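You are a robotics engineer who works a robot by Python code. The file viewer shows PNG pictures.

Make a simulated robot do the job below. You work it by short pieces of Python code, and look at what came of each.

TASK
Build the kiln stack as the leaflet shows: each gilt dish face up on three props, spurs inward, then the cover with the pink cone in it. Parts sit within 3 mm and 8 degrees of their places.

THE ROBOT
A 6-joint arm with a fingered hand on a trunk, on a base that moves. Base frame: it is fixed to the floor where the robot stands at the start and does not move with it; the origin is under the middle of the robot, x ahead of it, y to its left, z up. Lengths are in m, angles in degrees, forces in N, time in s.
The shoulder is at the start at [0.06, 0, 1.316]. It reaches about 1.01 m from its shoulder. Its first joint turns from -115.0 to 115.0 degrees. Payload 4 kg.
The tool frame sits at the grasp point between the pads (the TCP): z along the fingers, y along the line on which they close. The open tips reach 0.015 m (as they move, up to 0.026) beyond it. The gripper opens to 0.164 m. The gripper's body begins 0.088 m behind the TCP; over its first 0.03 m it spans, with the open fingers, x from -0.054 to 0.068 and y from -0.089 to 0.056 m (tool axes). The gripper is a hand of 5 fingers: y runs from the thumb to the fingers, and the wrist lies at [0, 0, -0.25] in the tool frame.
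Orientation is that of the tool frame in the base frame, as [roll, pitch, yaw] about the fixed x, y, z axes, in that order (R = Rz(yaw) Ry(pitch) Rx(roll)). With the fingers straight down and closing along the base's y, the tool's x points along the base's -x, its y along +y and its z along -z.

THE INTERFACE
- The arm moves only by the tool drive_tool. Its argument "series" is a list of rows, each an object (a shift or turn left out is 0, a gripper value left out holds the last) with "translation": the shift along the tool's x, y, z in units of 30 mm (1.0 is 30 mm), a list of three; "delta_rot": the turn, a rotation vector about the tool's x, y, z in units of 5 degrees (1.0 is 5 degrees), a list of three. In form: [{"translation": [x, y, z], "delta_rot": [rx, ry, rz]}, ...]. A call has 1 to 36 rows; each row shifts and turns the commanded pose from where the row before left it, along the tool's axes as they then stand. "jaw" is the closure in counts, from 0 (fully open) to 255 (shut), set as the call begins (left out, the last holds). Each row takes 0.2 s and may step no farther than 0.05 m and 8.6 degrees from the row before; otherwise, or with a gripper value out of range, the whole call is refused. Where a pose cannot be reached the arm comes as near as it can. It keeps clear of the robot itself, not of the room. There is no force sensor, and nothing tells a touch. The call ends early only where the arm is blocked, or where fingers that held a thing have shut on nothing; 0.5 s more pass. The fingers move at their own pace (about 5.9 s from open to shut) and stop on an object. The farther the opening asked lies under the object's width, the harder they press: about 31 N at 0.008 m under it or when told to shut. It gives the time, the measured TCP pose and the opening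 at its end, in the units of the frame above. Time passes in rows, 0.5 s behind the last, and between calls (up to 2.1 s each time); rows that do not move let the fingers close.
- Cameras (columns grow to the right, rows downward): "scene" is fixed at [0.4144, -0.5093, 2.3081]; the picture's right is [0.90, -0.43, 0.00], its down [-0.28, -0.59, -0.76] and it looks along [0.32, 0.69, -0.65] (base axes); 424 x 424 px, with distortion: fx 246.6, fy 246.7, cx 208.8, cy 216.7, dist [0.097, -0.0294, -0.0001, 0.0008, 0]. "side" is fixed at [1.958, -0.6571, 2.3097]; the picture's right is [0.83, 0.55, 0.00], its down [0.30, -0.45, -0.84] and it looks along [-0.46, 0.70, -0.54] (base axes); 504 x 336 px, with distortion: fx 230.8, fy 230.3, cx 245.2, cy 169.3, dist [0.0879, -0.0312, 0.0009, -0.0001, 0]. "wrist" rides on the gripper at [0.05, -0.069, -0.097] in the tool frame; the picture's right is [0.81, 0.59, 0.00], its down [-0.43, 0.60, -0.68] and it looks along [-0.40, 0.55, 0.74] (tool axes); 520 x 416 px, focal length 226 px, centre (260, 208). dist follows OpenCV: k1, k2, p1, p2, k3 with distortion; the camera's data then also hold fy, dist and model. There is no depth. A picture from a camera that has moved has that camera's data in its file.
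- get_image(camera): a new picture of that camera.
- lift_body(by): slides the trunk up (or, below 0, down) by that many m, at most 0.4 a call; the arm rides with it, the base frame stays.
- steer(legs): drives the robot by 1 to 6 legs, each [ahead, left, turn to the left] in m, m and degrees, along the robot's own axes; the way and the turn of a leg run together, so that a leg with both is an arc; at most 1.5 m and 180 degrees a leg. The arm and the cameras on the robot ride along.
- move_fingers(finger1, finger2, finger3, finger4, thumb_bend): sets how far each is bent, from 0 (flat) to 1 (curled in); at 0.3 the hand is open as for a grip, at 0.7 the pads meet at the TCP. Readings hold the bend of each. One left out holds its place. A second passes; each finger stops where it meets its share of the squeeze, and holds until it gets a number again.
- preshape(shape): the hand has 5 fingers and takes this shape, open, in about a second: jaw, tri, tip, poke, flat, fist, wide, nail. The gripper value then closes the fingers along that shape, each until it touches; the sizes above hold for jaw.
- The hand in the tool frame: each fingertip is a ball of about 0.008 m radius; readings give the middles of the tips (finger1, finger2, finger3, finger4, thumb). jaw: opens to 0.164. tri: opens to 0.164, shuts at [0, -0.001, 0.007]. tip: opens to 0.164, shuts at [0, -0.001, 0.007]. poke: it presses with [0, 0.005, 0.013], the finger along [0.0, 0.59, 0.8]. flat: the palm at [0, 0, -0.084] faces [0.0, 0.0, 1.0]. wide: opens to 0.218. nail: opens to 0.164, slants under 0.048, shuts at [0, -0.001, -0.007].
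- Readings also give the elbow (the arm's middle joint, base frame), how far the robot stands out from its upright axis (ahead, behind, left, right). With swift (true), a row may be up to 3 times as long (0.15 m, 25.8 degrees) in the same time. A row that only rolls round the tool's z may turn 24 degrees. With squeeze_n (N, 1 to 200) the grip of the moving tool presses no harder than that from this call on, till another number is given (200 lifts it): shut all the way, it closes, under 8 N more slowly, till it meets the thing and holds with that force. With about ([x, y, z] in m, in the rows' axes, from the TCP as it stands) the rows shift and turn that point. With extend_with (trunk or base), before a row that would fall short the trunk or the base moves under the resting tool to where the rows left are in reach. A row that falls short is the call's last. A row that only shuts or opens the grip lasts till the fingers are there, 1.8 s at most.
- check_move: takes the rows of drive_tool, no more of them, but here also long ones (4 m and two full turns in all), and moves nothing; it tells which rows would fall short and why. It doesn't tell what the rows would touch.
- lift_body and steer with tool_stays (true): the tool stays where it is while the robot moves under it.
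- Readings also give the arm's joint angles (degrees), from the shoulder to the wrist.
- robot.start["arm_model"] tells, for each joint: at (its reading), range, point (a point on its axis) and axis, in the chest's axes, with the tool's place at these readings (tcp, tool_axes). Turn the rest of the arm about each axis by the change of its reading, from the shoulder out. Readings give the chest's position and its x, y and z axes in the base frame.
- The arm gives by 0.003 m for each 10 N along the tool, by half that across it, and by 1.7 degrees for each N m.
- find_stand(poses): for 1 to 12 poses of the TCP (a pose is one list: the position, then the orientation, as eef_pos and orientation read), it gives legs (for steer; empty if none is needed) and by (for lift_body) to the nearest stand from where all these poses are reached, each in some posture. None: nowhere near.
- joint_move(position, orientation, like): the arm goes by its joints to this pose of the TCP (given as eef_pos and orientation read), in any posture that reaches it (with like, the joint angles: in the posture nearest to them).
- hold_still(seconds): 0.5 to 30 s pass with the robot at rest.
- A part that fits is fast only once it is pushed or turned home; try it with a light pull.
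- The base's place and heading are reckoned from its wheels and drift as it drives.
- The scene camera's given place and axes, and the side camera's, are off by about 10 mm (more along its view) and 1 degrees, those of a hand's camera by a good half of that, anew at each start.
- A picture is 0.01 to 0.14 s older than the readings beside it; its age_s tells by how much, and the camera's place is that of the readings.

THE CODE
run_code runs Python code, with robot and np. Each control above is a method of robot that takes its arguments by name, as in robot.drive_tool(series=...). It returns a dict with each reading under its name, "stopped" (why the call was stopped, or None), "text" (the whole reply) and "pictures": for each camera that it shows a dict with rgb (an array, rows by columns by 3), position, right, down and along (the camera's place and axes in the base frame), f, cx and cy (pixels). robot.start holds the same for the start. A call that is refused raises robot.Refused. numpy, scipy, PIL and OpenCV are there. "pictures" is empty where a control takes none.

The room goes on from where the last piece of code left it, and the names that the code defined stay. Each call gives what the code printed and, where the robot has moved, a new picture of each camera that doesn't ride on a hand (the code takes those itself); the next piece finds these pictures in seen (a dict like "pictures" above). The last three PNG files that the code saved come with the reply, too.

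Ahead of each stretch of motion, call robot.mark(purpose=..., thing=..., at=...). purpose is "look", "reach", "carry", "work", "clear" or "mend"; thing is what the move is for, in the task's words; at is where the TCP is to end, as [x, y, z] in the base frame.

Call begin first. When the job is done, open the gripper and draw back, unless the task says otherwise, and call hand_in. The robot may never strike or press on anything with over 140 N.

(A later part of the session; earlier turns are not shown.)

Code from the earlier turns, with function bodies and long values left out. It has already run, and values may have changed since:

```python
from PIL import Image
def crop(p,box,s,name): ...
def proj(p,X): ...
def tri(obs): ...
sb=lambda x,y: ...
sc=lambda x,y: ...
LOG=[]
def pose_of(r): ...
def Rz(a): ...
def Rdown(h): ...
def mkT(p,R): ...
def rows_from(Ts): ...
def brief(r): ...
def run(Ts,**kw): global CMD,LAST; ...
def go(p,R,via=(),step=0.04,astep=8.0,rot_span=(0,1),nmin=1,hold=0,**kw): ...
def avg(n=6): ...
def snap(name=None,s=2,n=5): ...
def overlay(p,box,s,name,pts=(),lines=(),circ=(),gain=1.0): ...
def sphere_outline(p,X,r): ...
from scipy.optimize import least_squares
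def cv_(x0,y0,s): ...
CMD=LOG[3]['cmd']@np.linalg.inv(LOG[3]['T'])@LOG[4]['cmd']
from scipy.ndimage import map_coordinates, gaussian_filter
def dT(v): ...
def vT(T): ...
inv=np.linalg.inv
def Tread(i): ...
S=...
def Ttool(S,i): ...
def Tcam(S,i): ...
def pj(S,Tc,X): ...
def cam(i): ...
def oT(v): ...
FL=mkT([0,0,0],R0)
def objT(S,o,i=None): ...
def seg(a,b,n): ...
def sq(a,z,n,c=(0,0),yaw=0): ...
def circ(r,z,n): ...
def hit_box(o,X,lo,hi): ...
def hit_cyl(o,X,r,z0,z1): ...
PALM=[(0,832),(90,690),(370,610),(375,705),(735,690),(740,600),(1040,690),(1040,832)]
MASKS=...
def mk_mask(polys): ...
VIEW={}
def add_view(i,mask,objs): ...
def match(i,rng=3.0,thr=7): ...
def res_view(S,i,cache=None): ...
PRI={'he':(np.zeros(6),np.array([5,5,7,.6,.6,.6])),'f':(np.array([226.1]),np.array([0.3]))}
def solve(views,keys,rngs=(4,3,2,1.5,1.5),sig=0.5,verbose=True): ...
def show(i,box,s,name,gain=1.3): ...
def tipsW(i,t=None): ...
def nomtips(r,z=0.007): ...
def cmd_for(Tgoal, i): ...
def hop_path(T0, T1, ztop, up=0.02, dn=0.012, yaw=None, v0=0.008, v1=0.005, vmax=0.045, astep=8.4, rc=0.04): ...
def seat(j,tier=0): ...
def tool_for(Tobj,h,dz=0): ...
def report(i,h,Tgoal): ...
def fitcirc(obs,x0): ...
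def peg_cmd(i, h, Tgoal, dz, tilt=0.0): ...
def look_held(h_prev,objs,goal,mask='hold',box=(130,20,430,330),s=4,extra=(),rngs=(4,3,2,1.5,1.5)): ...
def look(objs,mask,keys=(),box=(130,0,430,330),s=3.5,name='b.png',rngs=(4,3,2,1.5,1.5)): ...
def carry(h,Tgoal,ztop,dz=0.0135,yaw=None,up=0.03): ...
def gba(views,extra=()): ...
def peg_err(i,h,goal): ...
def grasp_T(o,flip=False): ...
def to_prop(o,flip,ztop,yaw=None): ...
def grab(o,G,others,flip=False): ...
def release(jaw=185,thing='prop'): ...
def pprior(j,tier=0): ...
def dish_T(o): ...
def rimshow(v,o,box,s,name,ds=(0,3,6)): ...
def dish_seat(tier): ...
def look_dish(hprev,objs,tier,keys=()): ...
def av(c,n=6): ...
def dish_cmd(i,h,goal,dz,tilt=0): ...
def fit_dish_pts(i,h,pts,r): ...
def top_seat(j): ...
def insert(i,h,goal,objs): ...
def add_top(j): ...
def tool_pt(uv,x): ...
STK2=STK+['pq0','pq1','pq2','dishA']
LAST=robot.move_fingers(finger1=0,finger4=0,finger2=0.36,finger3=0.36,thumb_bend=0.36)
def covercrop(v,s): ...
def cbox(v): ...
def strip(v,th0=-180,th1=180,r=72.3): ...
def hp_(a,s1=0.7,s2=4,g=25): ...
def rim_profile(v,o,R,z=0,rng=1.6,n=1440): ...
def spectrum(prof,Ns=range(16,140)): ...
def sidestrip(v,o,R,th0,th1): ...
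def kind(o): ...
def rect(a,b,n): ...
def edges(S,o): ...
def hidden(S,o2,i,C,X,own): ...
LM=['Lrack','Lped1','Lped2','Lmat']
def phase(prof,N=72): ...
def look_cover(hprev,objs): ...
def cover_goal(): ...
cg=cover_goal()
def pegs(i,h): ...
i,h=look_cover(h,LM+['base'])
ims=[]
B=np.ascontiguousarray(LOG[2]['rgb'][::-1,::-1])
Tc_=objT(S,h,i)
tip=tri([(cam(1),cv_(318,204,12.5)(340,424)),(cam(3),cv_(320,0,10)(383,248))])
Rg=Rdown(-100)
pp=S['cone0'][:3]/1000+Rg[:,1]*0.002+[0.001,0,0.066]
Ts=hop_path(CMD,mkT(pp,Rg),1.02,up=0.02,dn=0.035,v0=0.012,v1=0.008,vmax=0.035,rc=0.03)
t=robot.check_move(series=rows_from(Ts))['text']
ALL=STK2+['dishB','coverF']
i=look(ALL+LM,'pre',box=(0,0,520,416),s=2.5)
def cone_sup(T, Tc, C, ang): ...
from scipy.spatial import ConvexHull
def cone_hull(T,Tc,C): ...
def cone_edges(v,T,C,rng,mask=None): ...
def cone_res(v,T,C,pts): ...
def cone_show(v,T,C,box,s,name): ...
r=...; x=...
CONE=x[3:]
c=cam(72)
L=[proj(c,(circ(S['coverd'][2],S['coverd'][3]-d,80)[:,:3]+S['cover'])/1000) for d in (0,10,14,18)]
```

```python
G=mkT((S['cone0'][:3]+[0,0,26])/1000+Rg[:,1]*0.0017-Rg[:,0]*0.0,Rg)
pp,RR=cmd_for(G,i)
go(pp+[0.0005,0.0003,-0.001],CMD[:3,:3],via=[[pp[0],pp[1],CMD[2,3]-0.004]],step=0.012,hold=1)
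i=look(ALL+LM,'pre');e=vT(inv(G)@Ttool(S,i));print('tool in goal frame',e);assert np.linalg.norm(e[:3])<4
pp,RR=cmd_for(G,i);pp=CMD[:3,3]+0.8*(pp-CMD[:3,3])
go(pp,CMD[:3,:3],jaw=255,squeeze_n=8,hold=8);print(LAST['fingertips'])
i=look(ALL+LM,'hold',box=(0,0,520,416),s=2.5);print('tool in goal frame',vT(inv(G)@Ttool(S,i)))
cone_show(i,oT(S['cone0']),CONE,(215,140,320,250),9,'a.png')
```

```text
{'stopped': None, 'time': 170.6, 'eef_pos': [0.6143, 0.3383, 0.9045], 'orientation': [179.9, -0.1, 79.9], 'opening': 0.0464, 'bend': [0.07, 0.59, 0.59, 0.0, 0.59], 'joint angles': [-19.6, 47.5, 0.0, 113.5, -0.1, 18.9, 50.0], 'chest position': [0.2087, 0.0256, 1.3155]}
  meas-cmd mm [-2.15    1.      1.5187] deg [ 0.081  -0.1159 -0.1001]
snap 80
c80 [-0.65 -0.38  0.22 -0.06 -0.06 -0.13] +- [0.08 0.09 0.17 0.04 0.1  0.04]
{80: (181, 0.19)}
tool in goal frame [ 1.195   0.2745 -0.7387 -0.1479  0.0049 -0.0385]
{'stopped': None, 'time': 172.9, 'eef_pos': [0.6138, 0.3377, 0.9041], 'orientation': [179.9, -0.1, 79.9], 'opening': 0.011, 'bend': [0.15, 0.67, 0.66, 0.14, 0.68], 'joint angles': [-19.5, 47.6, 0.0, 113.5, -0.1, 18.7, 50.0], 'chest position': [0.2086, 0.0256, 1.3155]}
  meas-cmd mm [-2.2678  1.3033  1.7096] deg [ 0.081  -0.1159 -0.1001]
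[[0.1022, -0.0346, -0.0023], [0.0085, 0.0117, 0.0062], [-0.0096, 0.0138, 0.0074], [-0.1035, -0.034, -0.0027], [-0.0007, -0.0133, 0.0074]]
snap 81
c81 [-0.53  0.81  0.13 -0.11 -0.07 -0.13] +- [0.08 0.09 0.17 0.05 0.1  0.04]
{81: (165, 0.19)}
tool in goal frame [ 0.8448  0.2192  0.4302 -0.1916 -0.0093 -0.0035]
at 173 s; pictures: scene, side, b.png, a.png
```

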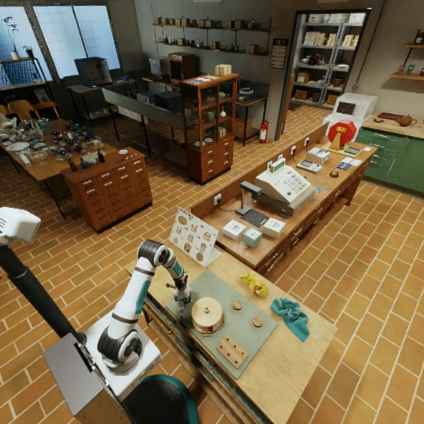

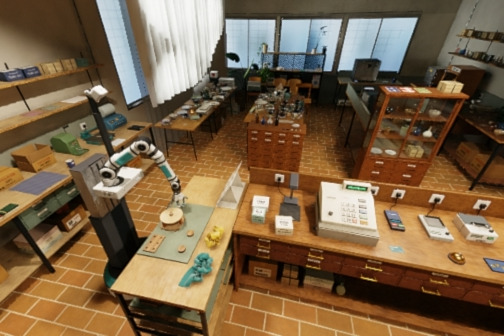

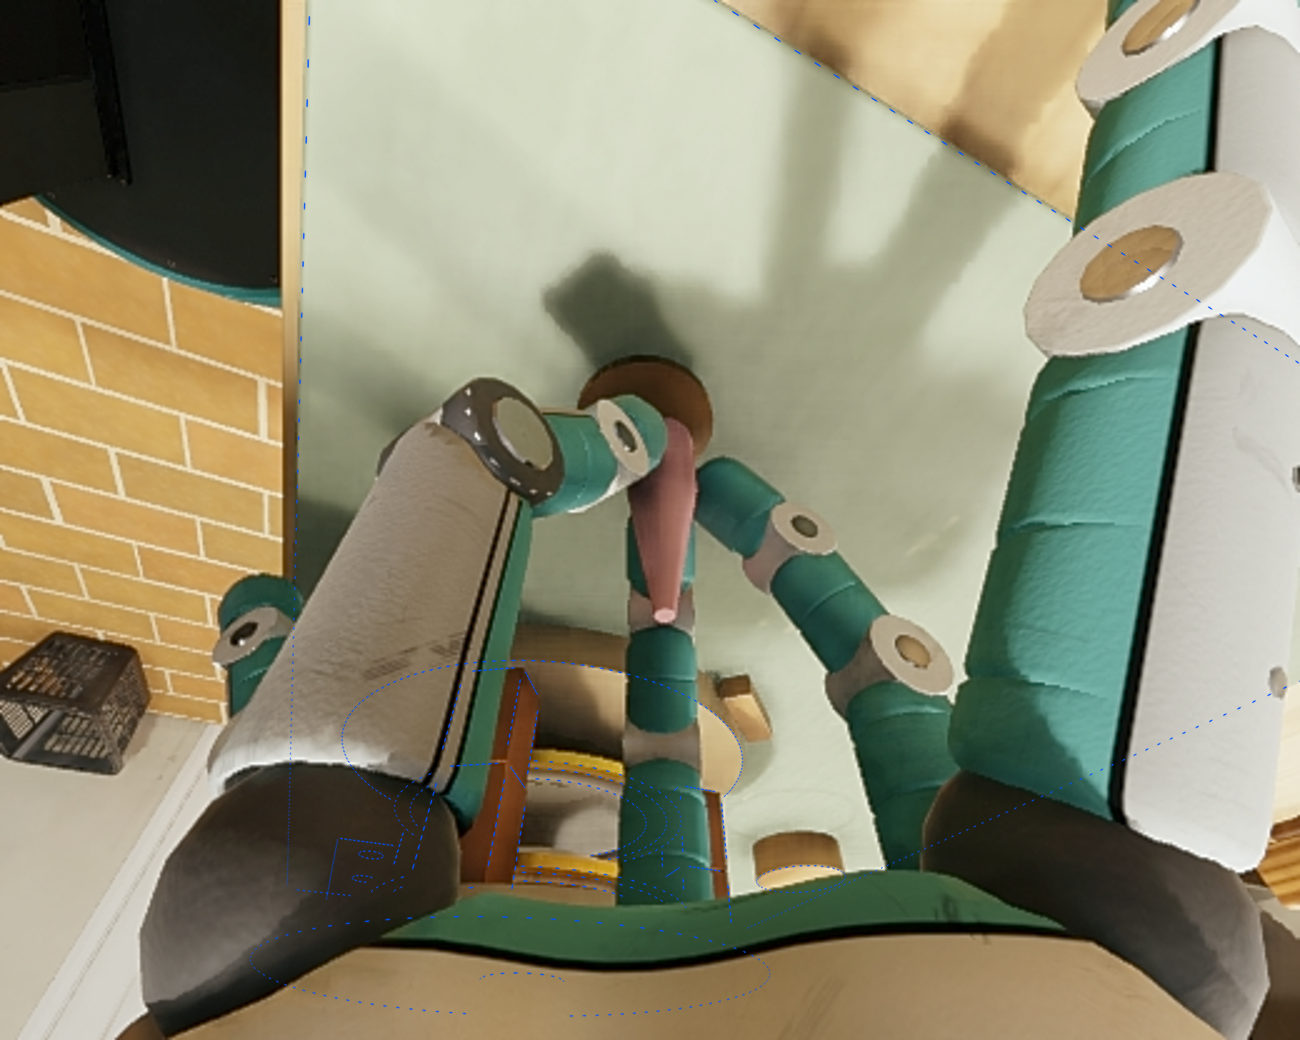

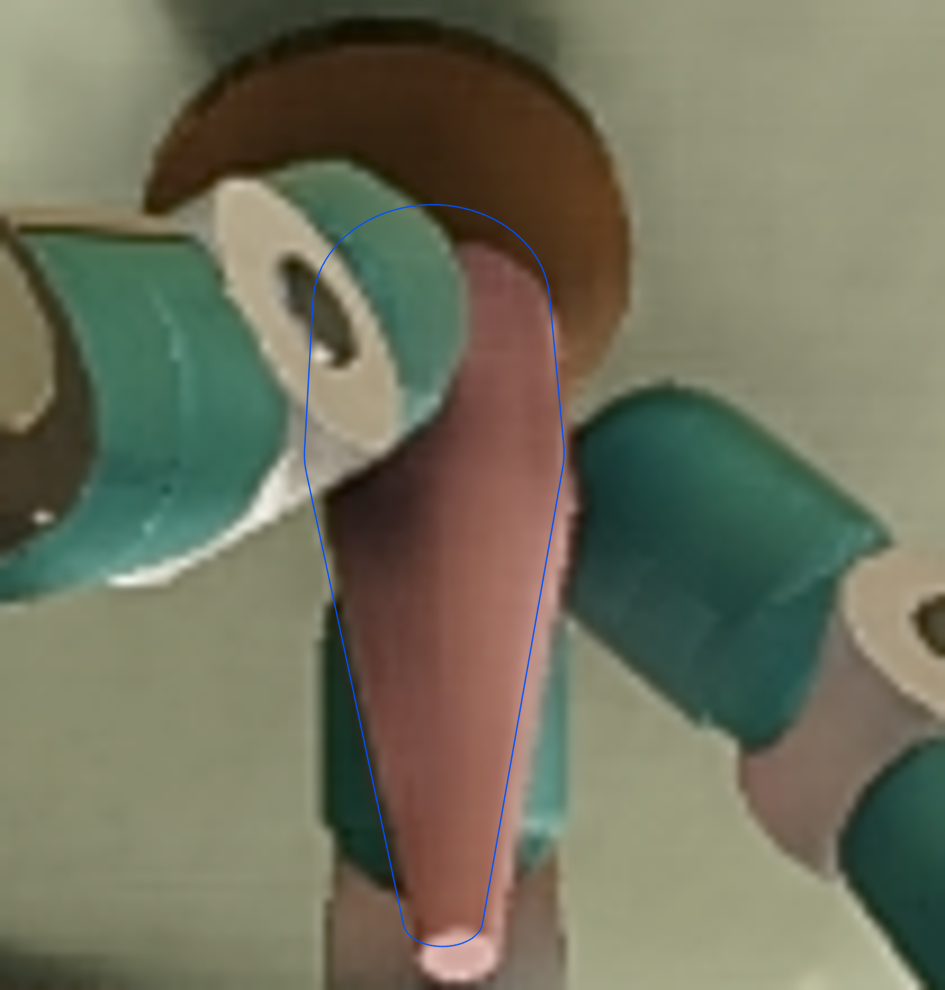

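```python
THUMB=[(100,720),(160,620),(295,365),(378,295),(440,322),(510,310),(540,345),(528,382),(470,418),(432,420),(385,720)]
MASKS['cone']=[PALM,MASKS['hold'][1],THUMB,[(165,470),(210,450),(250,480),(180,590)],[(488,730),(496,400),(562,400),(575,730)],[(556,375),(580,358),(670,410),(770,510),(770,720),(700,720),(650,560),(556,425)]]
CM=mk_mask([THUMB])
def fit_cone(v,x0,pri=None):
    pri=x0 if pri is None else pri;sg=np.array([1.0,2.0,2.0,3,3]);Tt=Ttool(S,v)@FL
    mk=lambda x:Tt@oT([x[0],x[1],x[2],0,x[3],x[4]]);x=x0.copy()
    for rng in (5,3,2,1.5,1.5):
        pts=cone_edges(v,mk(x),CONE,rng,CM)
        r=least_squares(lambda x:np.r_[cone_res(v,mk(x),CONE,pts)/.6,(x-pri)/sg],x,loss='soft_l1');x=r.x
    print('cone in hand',x.round(2),'+-',np.sqrt(np.diag(inv(r.jac.T@r.jac))).round(2),len(pts),np.median(abs(r.fun[:-5])*.6).round(2));return x,mk(x)
xc0=np.array([0.4,0,-25,0,0.]);xc,Tcn=fit_cone(i,xc0);print(Tcn[:3,3])
seatC=S['coverF'][:3]+[0,0,S['coverd'][3]-10]
robot.mark(purpose='carry',thing='pink cone',at=((seatC+[0,0,25])/1000).tolist())
run([mkT(CMD[:3,3]+[0,0,z/1000],CMD[:3,:3]) for z in (0,3,8)]);print(LAST['fingertips'])
i=look(ALL+LM,'cone');x1,Tcn=fit_cone(i,xc,xc0);cone_show(i,Tcn,CONE,(215,140,320,260),8,'a.png')
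if np.abs(x1-xc)[:3].max()<1.2 and np.abs(x1[3:]).max()<4:
    xc=x1;pp=(seatC+[0,0,10+5-xc[2]-1.5])/1000-Rz(-100)@np.r_[xc[:2],0]/1000+[0.0015,-0.0003,0]
    Ts=hop_path(CMD,mkT(pp,CMD[:3,:3]),1.028,up=0.06,dn=0.003,v0=0.012,v1=0.004,vmax=0.032,rc=0.035)
    run(Ts+[Ts[-1]]);print(LAST['fingertips'])
    i=look(['coverF']+LM,'cone',box=(0,0,520,416),s=2.5);xc,Tcn=fit_cone(i,xc,xc0);cone_show(i,Tcn,CONE,(215,120,320,260),8,'a.png')
    print('cone foot - seat',Tcn[:3,3]*1000-seatC,'tilt',np.degrees(Tcn[:2,2]))
```

```text
cone in hand [  1.6    0.24 -24.32   0.48  -0.69] +- [0.23 0.43 0.71 0.52 0.4 ] 118 0.1
[0.6143 0.3355 0.8792]
{'stopped': None, 'time': 173.8, 'eef_pos': [0.6156, 0.3389, 0.9122], 'orientation': [179.9, -0.1, 79.9], 'opening': 0.0107, 'bend': [0.21, 0.66, 0.66, 0.25, 0.68], 'joint angles': [-19.5, 46.5, 0.0, 113.8, -0.1, 19.5, 49.9], 'chest position': [0.2086, 0.0255, 1.3155]}
  meas-cmd mm [-0.4678  2.5033  1.8096] deg [ 0.081  -0.1159 -0.1001]
[[0.096, -0.0309, 0.0027], [0.0087, 0.0115, 0.0075], [-0.0079, 0.0127, 0.0067], [-0.0916, -0.029, 0.0051], [-0.0007, -0.0133, 0.0074]]
snap 82
c82 [-0.92  0.51  0.58 -0.11  0.02 -0.12] +- [0.09 0.1  0.18 0.04 0.1  0.04]
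{82: (168, 0.2)}
cone in hand [  2.14   0.62 -24.81   0.55  -2.32] +- [0.25 0.46 0.72 0.53 0.38] 115 0.19
{'stopped': None, 'time': 176.7, 'eef_pos': [0.6994, 0.1796, 1.0162], 'orientation': [180.0, -0.1, 79.9], 'opening': 0.012, 'bend': [0.27, 0.67, 0.66, 0.26, 0.67], 'joint angles': [3.2, 31.4, 0.0, 118.3, 0.1, 30.1, 27.0], 'chest position': [0.2088, 0.0247, 1.3149]}
  meas-cmd mm [-2.0982 -0.4044  1.898 ] deg [ 0.0985 -0.0175 -0.1   ]
[[0.0894, -0.029, 0.005], [0.0085, 0.0119, 0.0074], [-0.0099, 0.0131, 0.0062], [-0.0897, -0.0287, 0.0055], [0.0006, -0.0129, 0.0056]]
snap 83
c83 [ 0.05  0.21 -1.11 -0.07  0.04 -0.18] +- [0.08 0.08 0.1  0.03 0.04 0.03]
{83: (224, 0.12)}
cone in hand [  0.94  -2.34 -22.85 -17.51   6.1 ] +- [0.18 0.34 0.55 2.04 1.23] 128 0.2
cone foot - seat [-3.447   0.6922 18.3392] tilt [15.8204 -8.9831]
at 177 s; pictures: scene, side, b.png, a.png
```

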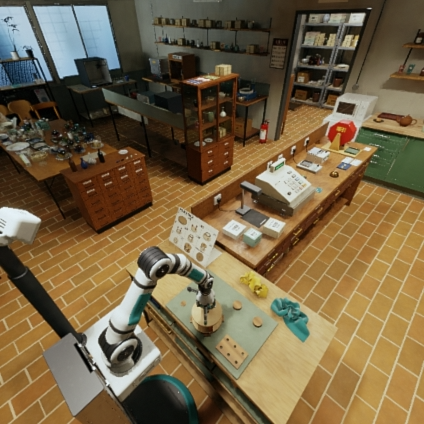

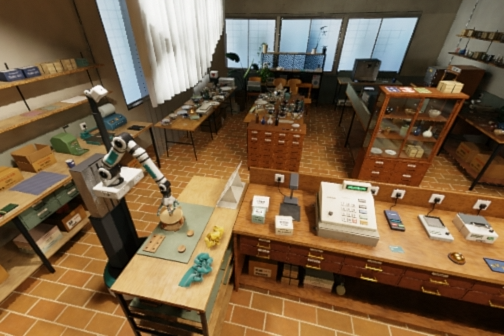

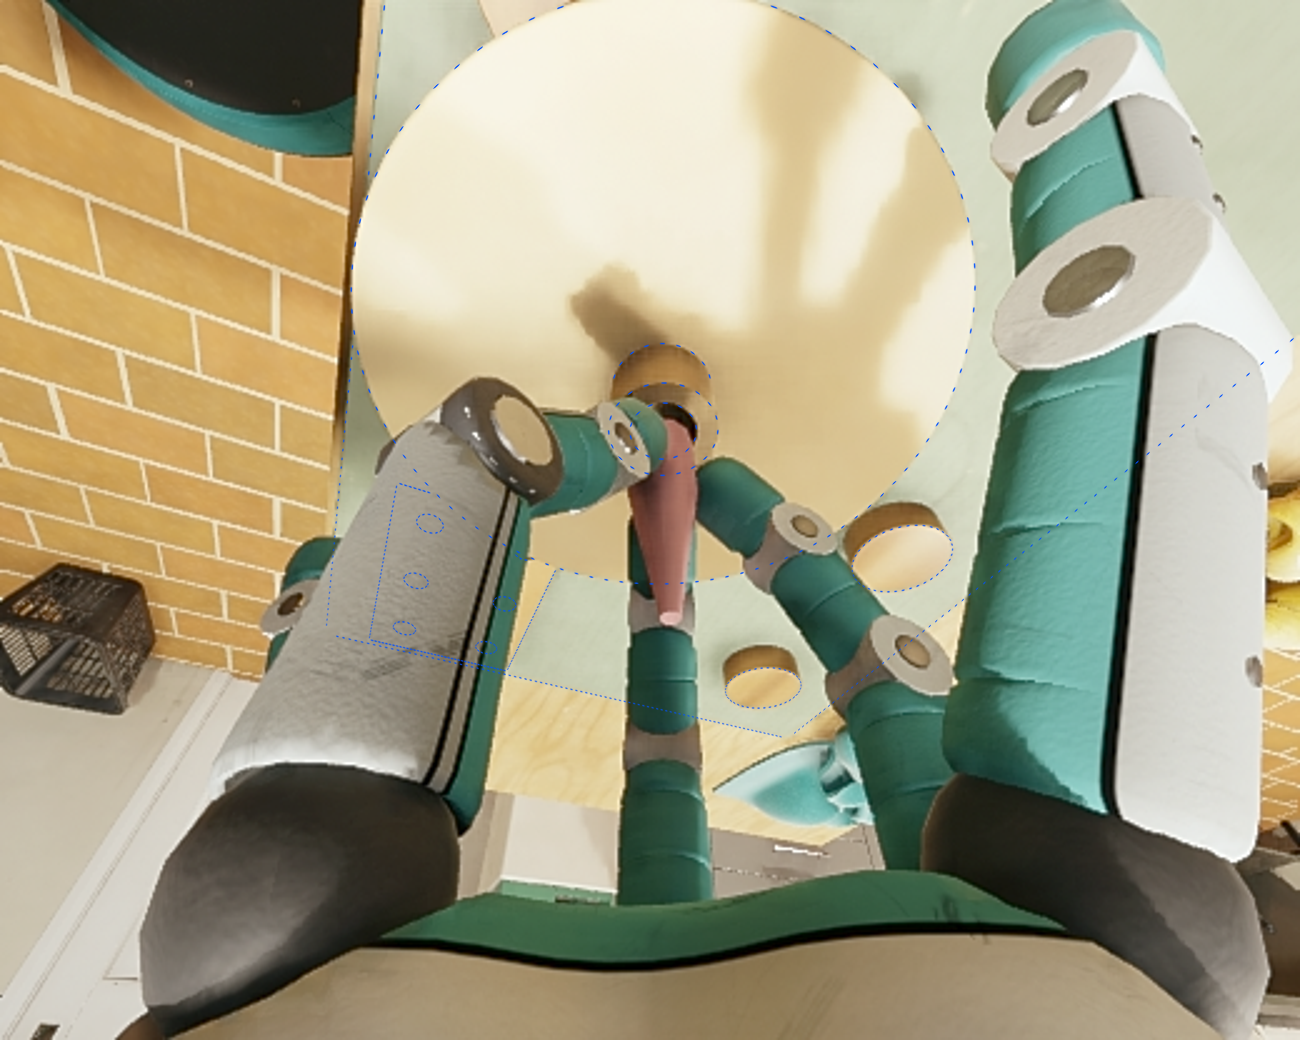

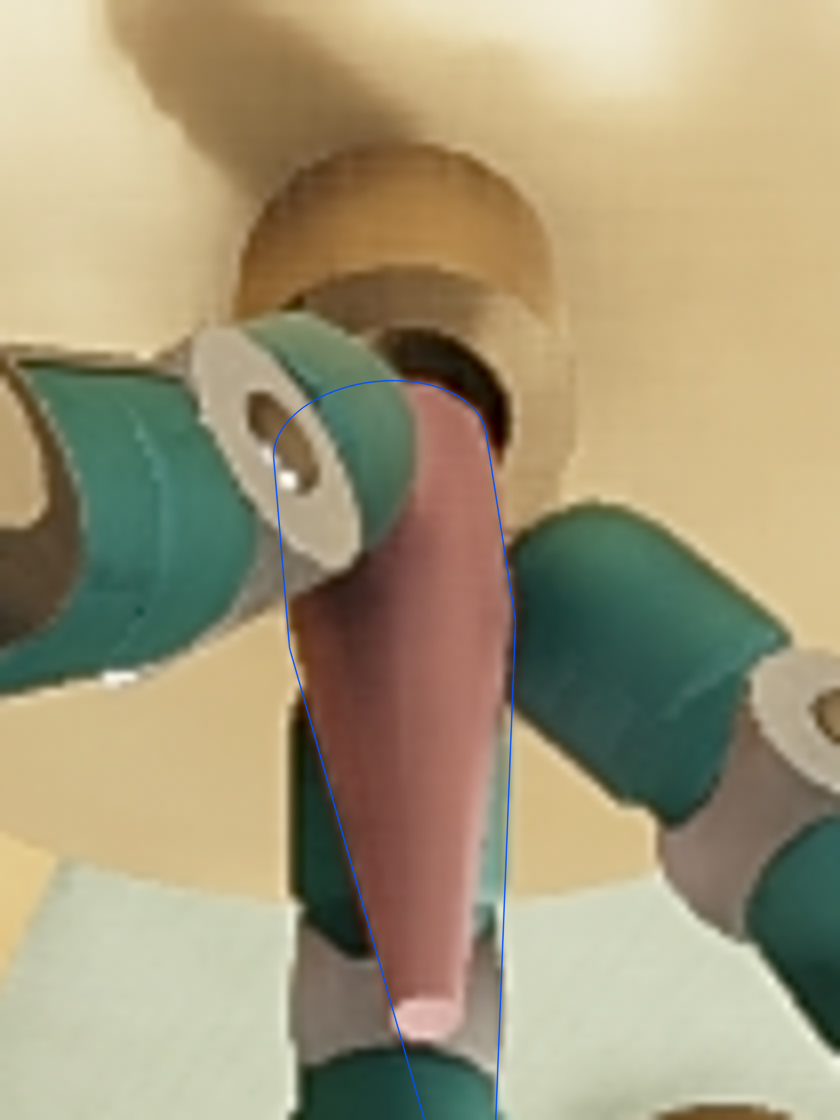

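```python
def cone_tip(v):
    a=LOG[v]['rgb'].astype(float);y0,x0=232,250;w=a[y0:258,x0:285];s=gaussian_filter(w[...,0]+w[...,2]-1.2*w[...,1],1.6);yy,xx=np.unravel_index(s.argmax(),s.shape)
    L=w[...,0];Y,X=np.mgrid[:L.shape[0],:L.shape[1]];m=((X-xx)**2/36+(Y-yy)**2/16<1)*np.clip((L-.82*L[yy,xx])/(.1*L[yy,xx]),0,1)
    return np.array([(m*X).sum()/m.sum()+x0,(m*Y).sum()/m.sum()+y0])
def fit_cone(v,x0,tip=None):
    tip=cone_tip(v) if tip is None else np.array(tip);Tt=Ttool(S,v)@FL
    loc=lambda x:oT([x[0],x[1],x[2],0,x[3],x[4]]);mk=lambda x:Tt@loc(x)
    pr=lambda x:np.r_[((loc(x)@[0,0,.018,1])[:3]*1000-GP)/[.7,.7,.7],x[3:]/5,(pj(S,Tcam(S,v),(mk(x)@[0,0,CONE[3]/1000,1])[:3])[0]-tip)/.3]
    x=least_squares(pr,x0).x
    for rng in (2,1.5,1.5):
        pts=cone_edges(v,mk(x),CONE,rng,CM)
        def f(x): r=cone_res(v,mk(x),CONE,pts)/.5;return np.r_[np.sign(r)*np.sqrt(np.log1p(r*r)),pr(x)]
        r=least_squares(f,x);x=r.x
    print('tip',tip,'cone in hand',x.round(2),'+-',np.sqrt(np.diag(inv(r.jac.T@r.jac))).round(2),len(pts));return x,mk(x)
GP=np.array([1.2,0,-6.4])
for v in (81,82,83): xc,Tcn=fit_cone(v,xc0)
print(cv_(215,120,8)(426,1019))
cone_show(i,Tcn,CONE,(215,120,320,260),8,'a.png');print('cone foot - seat',Tcn[:3,3]*1000-seatC,'tilt',np.degrees(Tcn[:2,2]))
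```

```text
tip [265.5503 245.7233] cone in hand [  1.6    0.27 -24.31   0.56  -0.72] +- [0.14 0.26 0.41 0.32 0.24] 119
tip [267.785  244.1725] cone in hand [  2.     0.56 -24.53   0.88  -2.4 ] +- [0.16 0.3  0.41 0.35 0.23] 113
tip [268.1292 246.7061] cone in hand [  1.83   0.18 -24.02  -0.6   -1.61] +- [0.15 0.28 0.41 0.35 0.24] 112
(267.75, 246.875)
cone foot - seat [-1.1163 -0.6127 17.1678] tilt [0.7623 1.3646]
at 177 s; pictures: a.png
```

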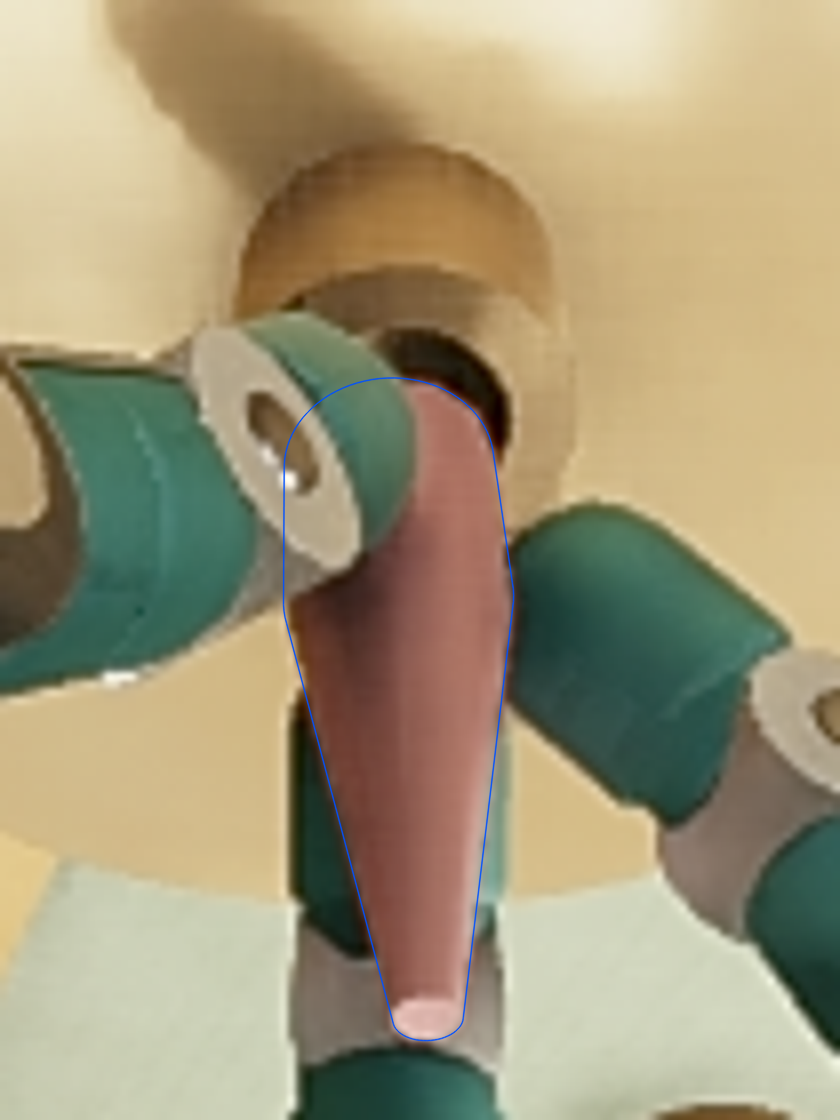

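```python
def look_cone(xc):
    i=look(['coverF']+LM,'cone',box=(0,0,520,416),s=2.5);xc,Tcn=fit_cone(i,xc);cone_show(i,Tcn,CONE,(215,120,320,260),8,'a.png')
    e=Tcn[:3,3]*1000-seatC;print('cone foot - seat',e,'tilt',np.degrees(Tcn[:2,2]));return i,xc,e
e=Tcn[:3,3]*1000-seatC
pp=CMD[:3,3]-np.r_[e[:2]*0.9,e[2]-12]/1000
go(pp,CMD[:3,:3],via=[[pp[0],pp[1],CMD[2,3]]],step=0.003,hold=1)
i,xc,e=look_cone(xc)
if np.linalg.norm(e[:2])<0.8:
    pp=CMD[:3,3]-np.r_[e[:2]*0.8,e[2]-6]/1000
    go(pp,CMD[:3,:3],via=[[pp[0],pp[1],CMD[2,3]]],step=0.002,hold=1)
    i,xc,e=look_cone(xc)
```

```text
{'stopped': None, 'time': 177.4, 'eef_pos': [0.6994, 0.1815, 1.0114], 'orientation': [179.9, -0.1, 79.9], 'opening': 0.012, 'bend': [0.27, 0.67, 0.66, 0.26, 0.67], 'joint angles': [3.1, 32.2, 0.0, 118.0, 0.0, 29.7, 27.3], 'chest position': [0.2087, 0.0247, 1.3149]}
  meas-cmd mm [-3.1028  0.9441  2.2658] deg [ 0.081  -0.1159 -0.1001]
snap 84
c84 [-0.99  0.58 -0.39 -0.09 -0.03 -0.1 ] +- [0.08 0.08 0.1  0.03 0.05 0.03]
{84: (217, 0.14)}
tip [268.1657 246.7014] cone in hand [  1.99   0.33 -24.01  -0.43  -1.8 ] +- [0.15 0.28 0.41 0.35 0.23] 114
cone foot - seat [ 0.0188  0.4438 11.5838] tilt [0.5907 1.7058]
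{'stopped': None, 'time': 178.9, 'eef_pos': [0.7013, 0.1796, 1.005], 'orientation': [179.9, -0.1, 79.9], 'opening': 0.0106, 'bend': [0.27, 0.67, 0.66, 0.27, 0.68], 'joint angles': [3.1, 33.0, 0.0, 117.8, 0.1, 29.0, 27.2], 'chest position': [0.2085, 0.0247, 1.3149]}
  meas-cmd mm [-1.1878 -0.6008  1.4496] deg [ 0.081  -0.1159 -0.1001]
snap 85
c85 [-0.2   0.06 -0.23 -0.05 -0.02 -0.11] +- [0.08 0.07 0.1  0.03 0.05 0.03]
{85: (201, 0.14)}
tip [266.4243 244.9167] cone in hand [  2.16   0.45 -24.36   1.    -1.96] +- [0.32 0.55 0.41 0.58 0.36] 101
cone foot - seat [ 0.694  -0.1344  4.8531] tilt [-0.8399  2.066 ]
at 179 s; pictures: scene, side, b.png, a.png
```

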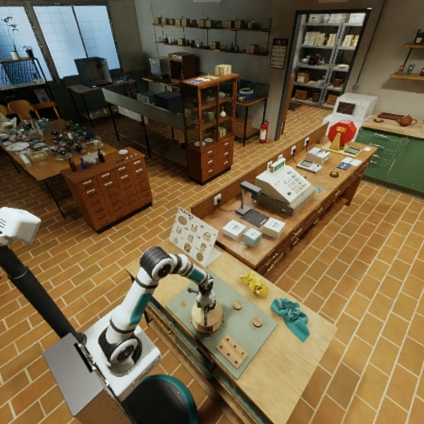

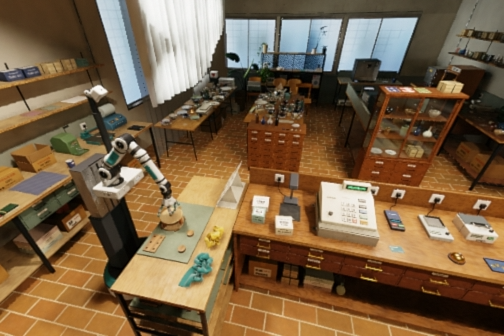

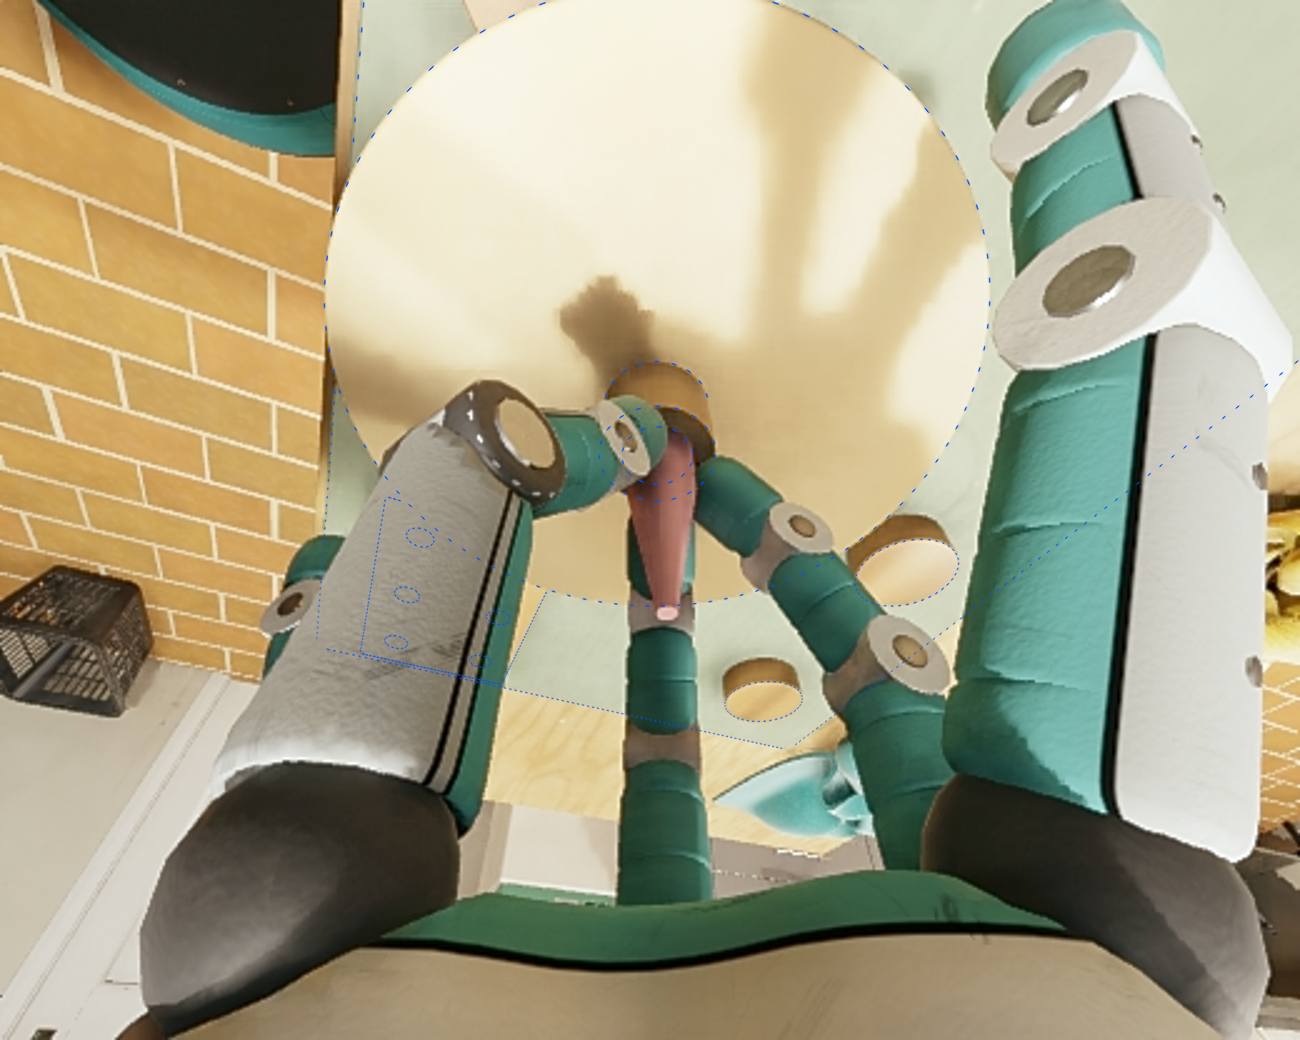

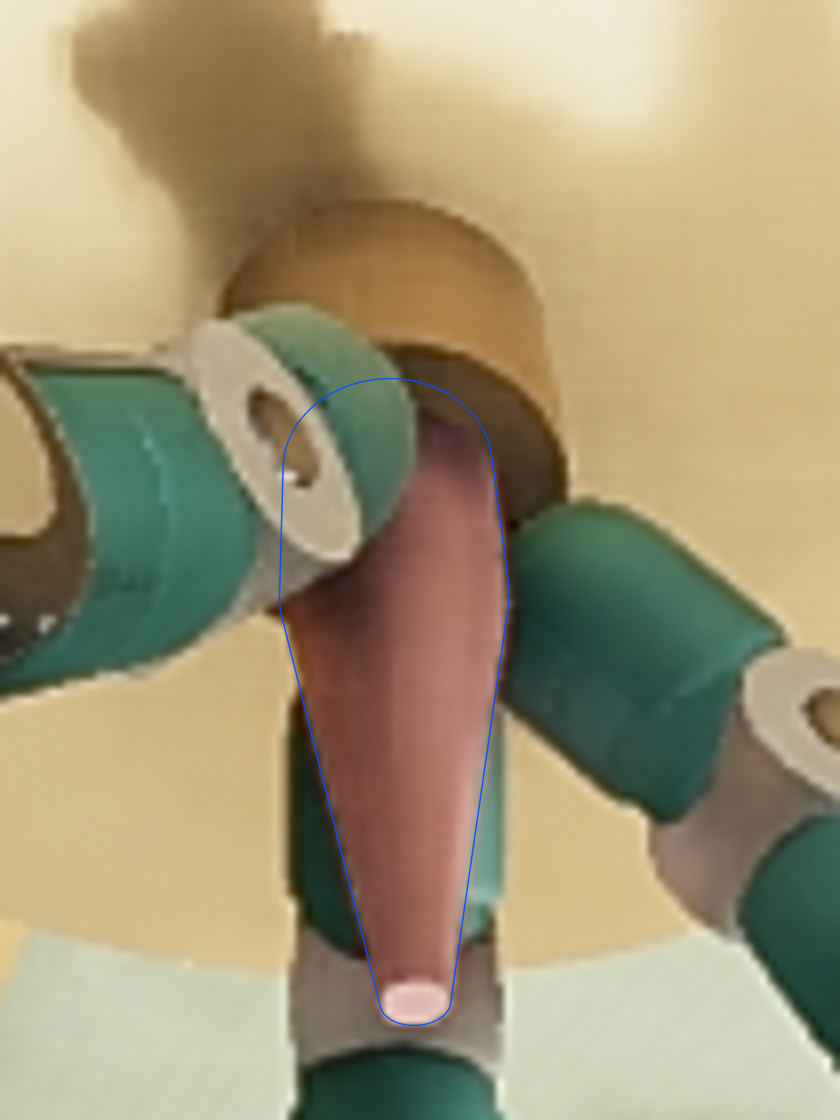

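```python
print(CMD[:3,3], {k:LAST[k] for k in LAST if k in ('eef_pos','opening','time','stopped')})
tgt=CMD[:3,3]+np.array([-0.0003,-0.0002,-0.004])
robot.mark(purpose='carry',thing='pink cone',at=[float(x) for x in tgt])
go(tgt,CMD[:3,:3],step=0.002,hold=1)
i,xc,e=look_cone(xc)
print(xc,e)
```

```text
[0.7025 0.1802 1.0036] {'stopped': None, 'time': 178.9, 'eef_pos': [0.7013, 0.1796, 1.005], 'opening': 0.0106}
{'stopped': None, 'time': 179.8, 'eef_pos': [0.7014, 0.1806, 1.0052], 'orientation': [179.7, -0.1, 79.9], 'opening': 0.0111, 'bend': [0.27, 0.67, 0.66, 0.27, 0.67], 'joint angles': [3.1, 33.1, 0.0, 117.8, 0.1, 28.7, 27.2], 'chest position': [0.2092, 0.0252, 1.3167]}
  meas-cmd mm [-0.7878  0.5992  5.6496] deg [ 0.0461 -0.3128 -0.1003]
snap 86
c86 [-0.44 -0.21  0.69  0.01  0.01 -0.13] +- [0.08 0.07 0.1  0.03 0.05 0.03]
{86: (199, 0.13)}
tip [265.4777 245.9663] cone in hand [  2.58   0.63 -24.14   0.98  -1.69] +- [0.34 0.56 0.41 0.58 0.38] 107
cone foot - seat [ 1.2596 -0.1425  4.3149] tilt [-1.0324  1.7711]
[  2.5833   0.6324 -24.1363   0.9836  -1.6944] [ 1.2596 -0.1425  4.3149]
at 180 s; pictures: scene, side, b.png, a.png
```

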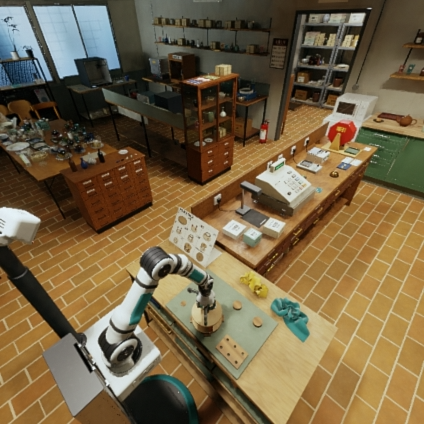

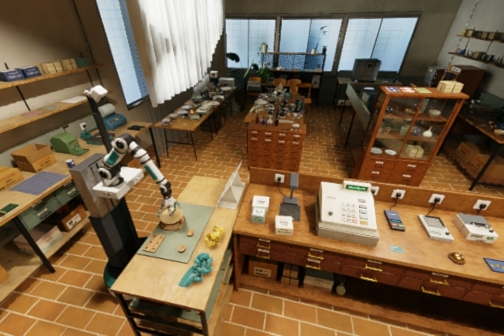

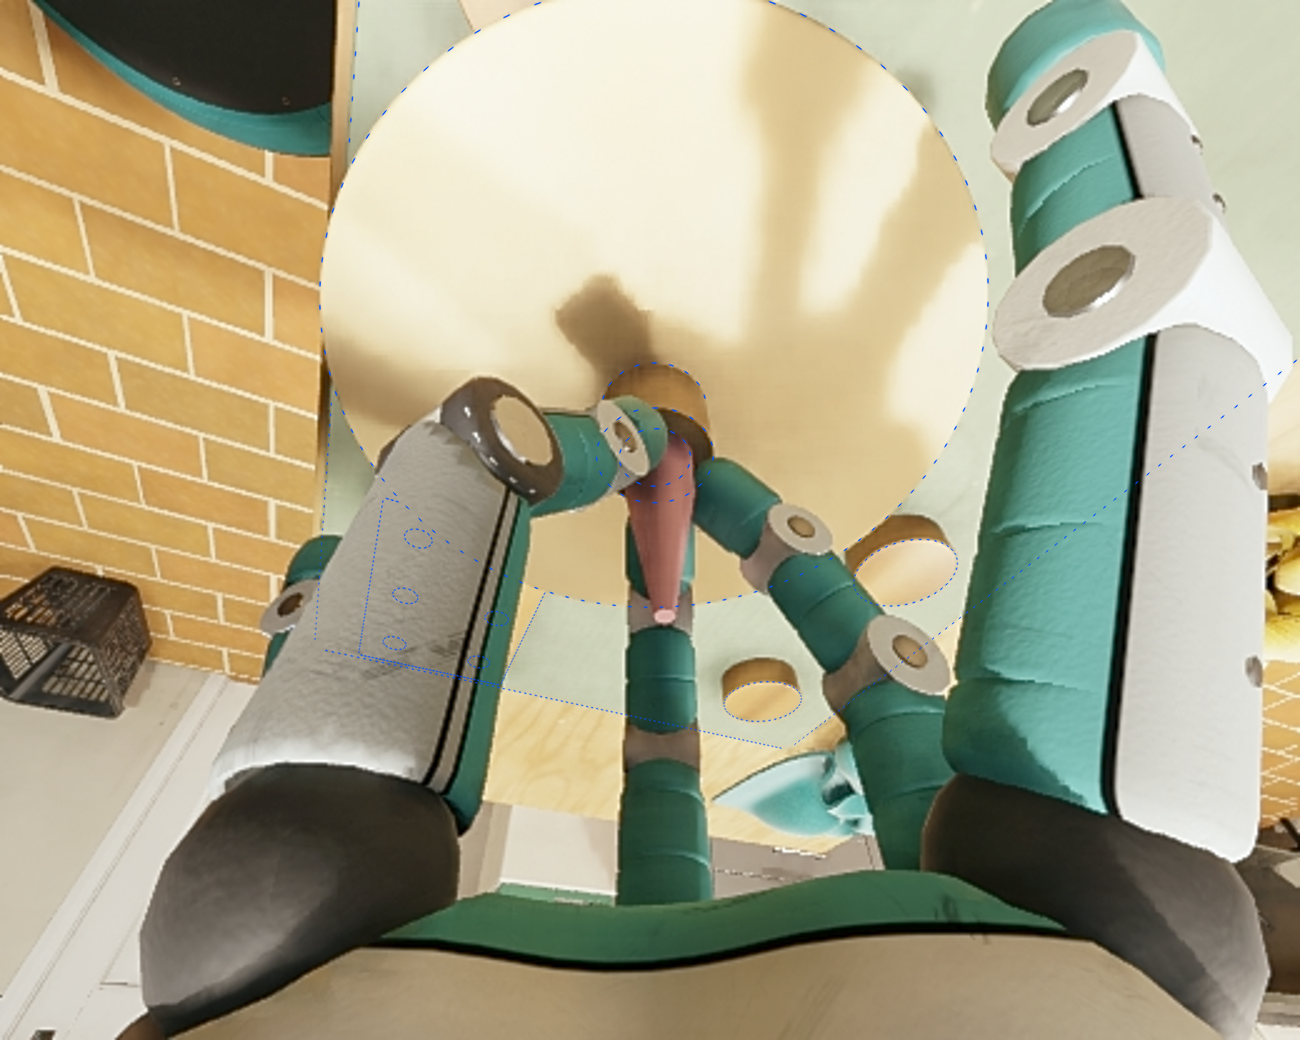

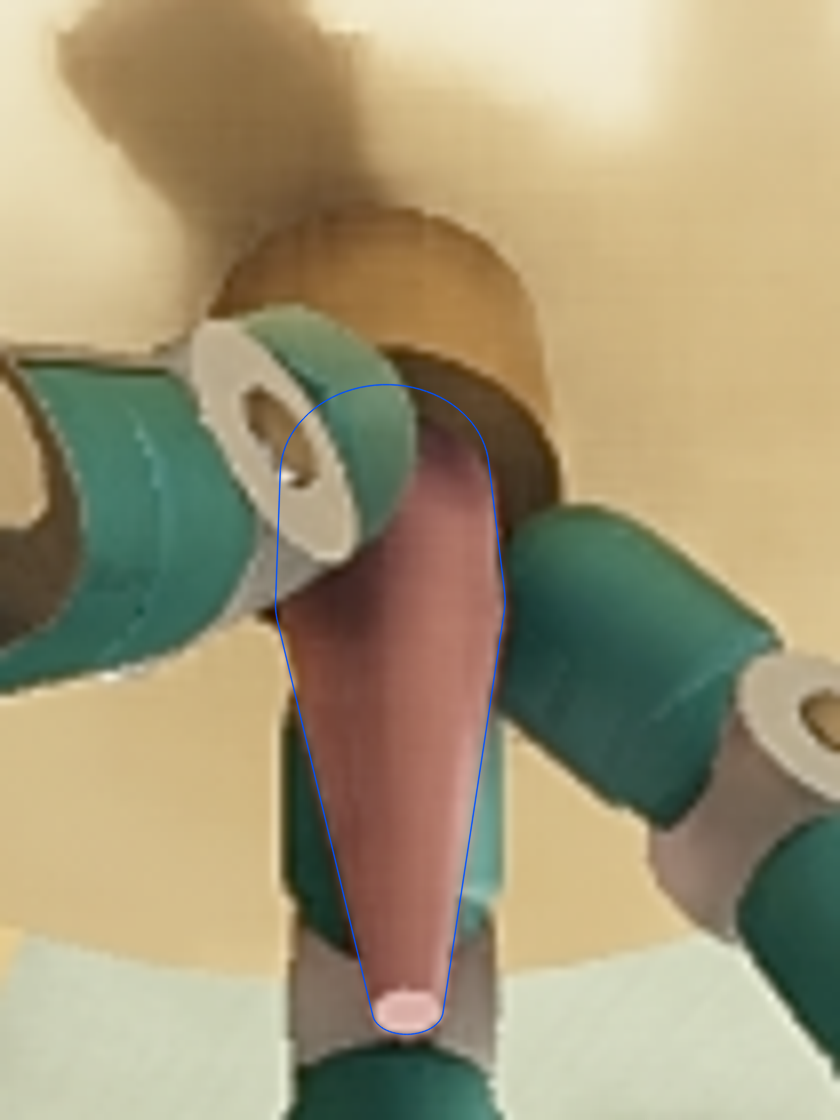

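```python
def cr(v,box,s):
    im=np.clip(VIEW[v]['im'],0,255)
    if im.max()<=1.01: im=im*255
    return Image.fromarray(im.astype(np.uint8)).crop(box).resize((int((box[2]-box[0])*s),int((box[3]-box[1])*s)),Image.BICUBIC)
print(type(LOG), len(LOG))
try:
    print(LOG[86].keys() if isinstance(LOG[86],dict) else type(LOG[86]))
except Exception as ex: print(ex)
W_=Image.new('RGB',(1560,1248))
for n,v in enumerate(range(78,87)):
    W_.paste(cr(v,(0,0,520,416),1),((n%3)*520,(n//3)*416))
W_.save('a.png')
W_=Image.new('RGB',(1680,960))
for n,v in enumerate((84,85,86)):
    W_.paste(cr(v,(228,135,298,255),8),(n*560,0))
W_.save('b.png')
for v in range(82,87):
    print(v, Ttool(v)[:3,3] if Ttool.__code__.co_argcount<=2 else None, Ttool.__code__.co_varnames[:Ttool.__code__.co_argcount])
```

```text
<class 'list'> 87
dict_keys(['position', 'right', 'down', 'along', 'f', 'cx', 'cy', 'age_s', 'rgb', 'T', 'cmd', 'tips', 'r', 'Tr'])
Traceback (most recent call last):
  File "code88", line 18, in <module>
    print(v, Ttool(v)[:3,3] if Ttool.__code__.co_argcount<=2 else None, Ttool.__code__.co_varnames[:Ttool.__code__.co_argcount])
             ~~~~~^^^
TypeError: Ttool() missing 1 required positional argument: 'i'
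at 180 s; pictures: a.png, b.png
```

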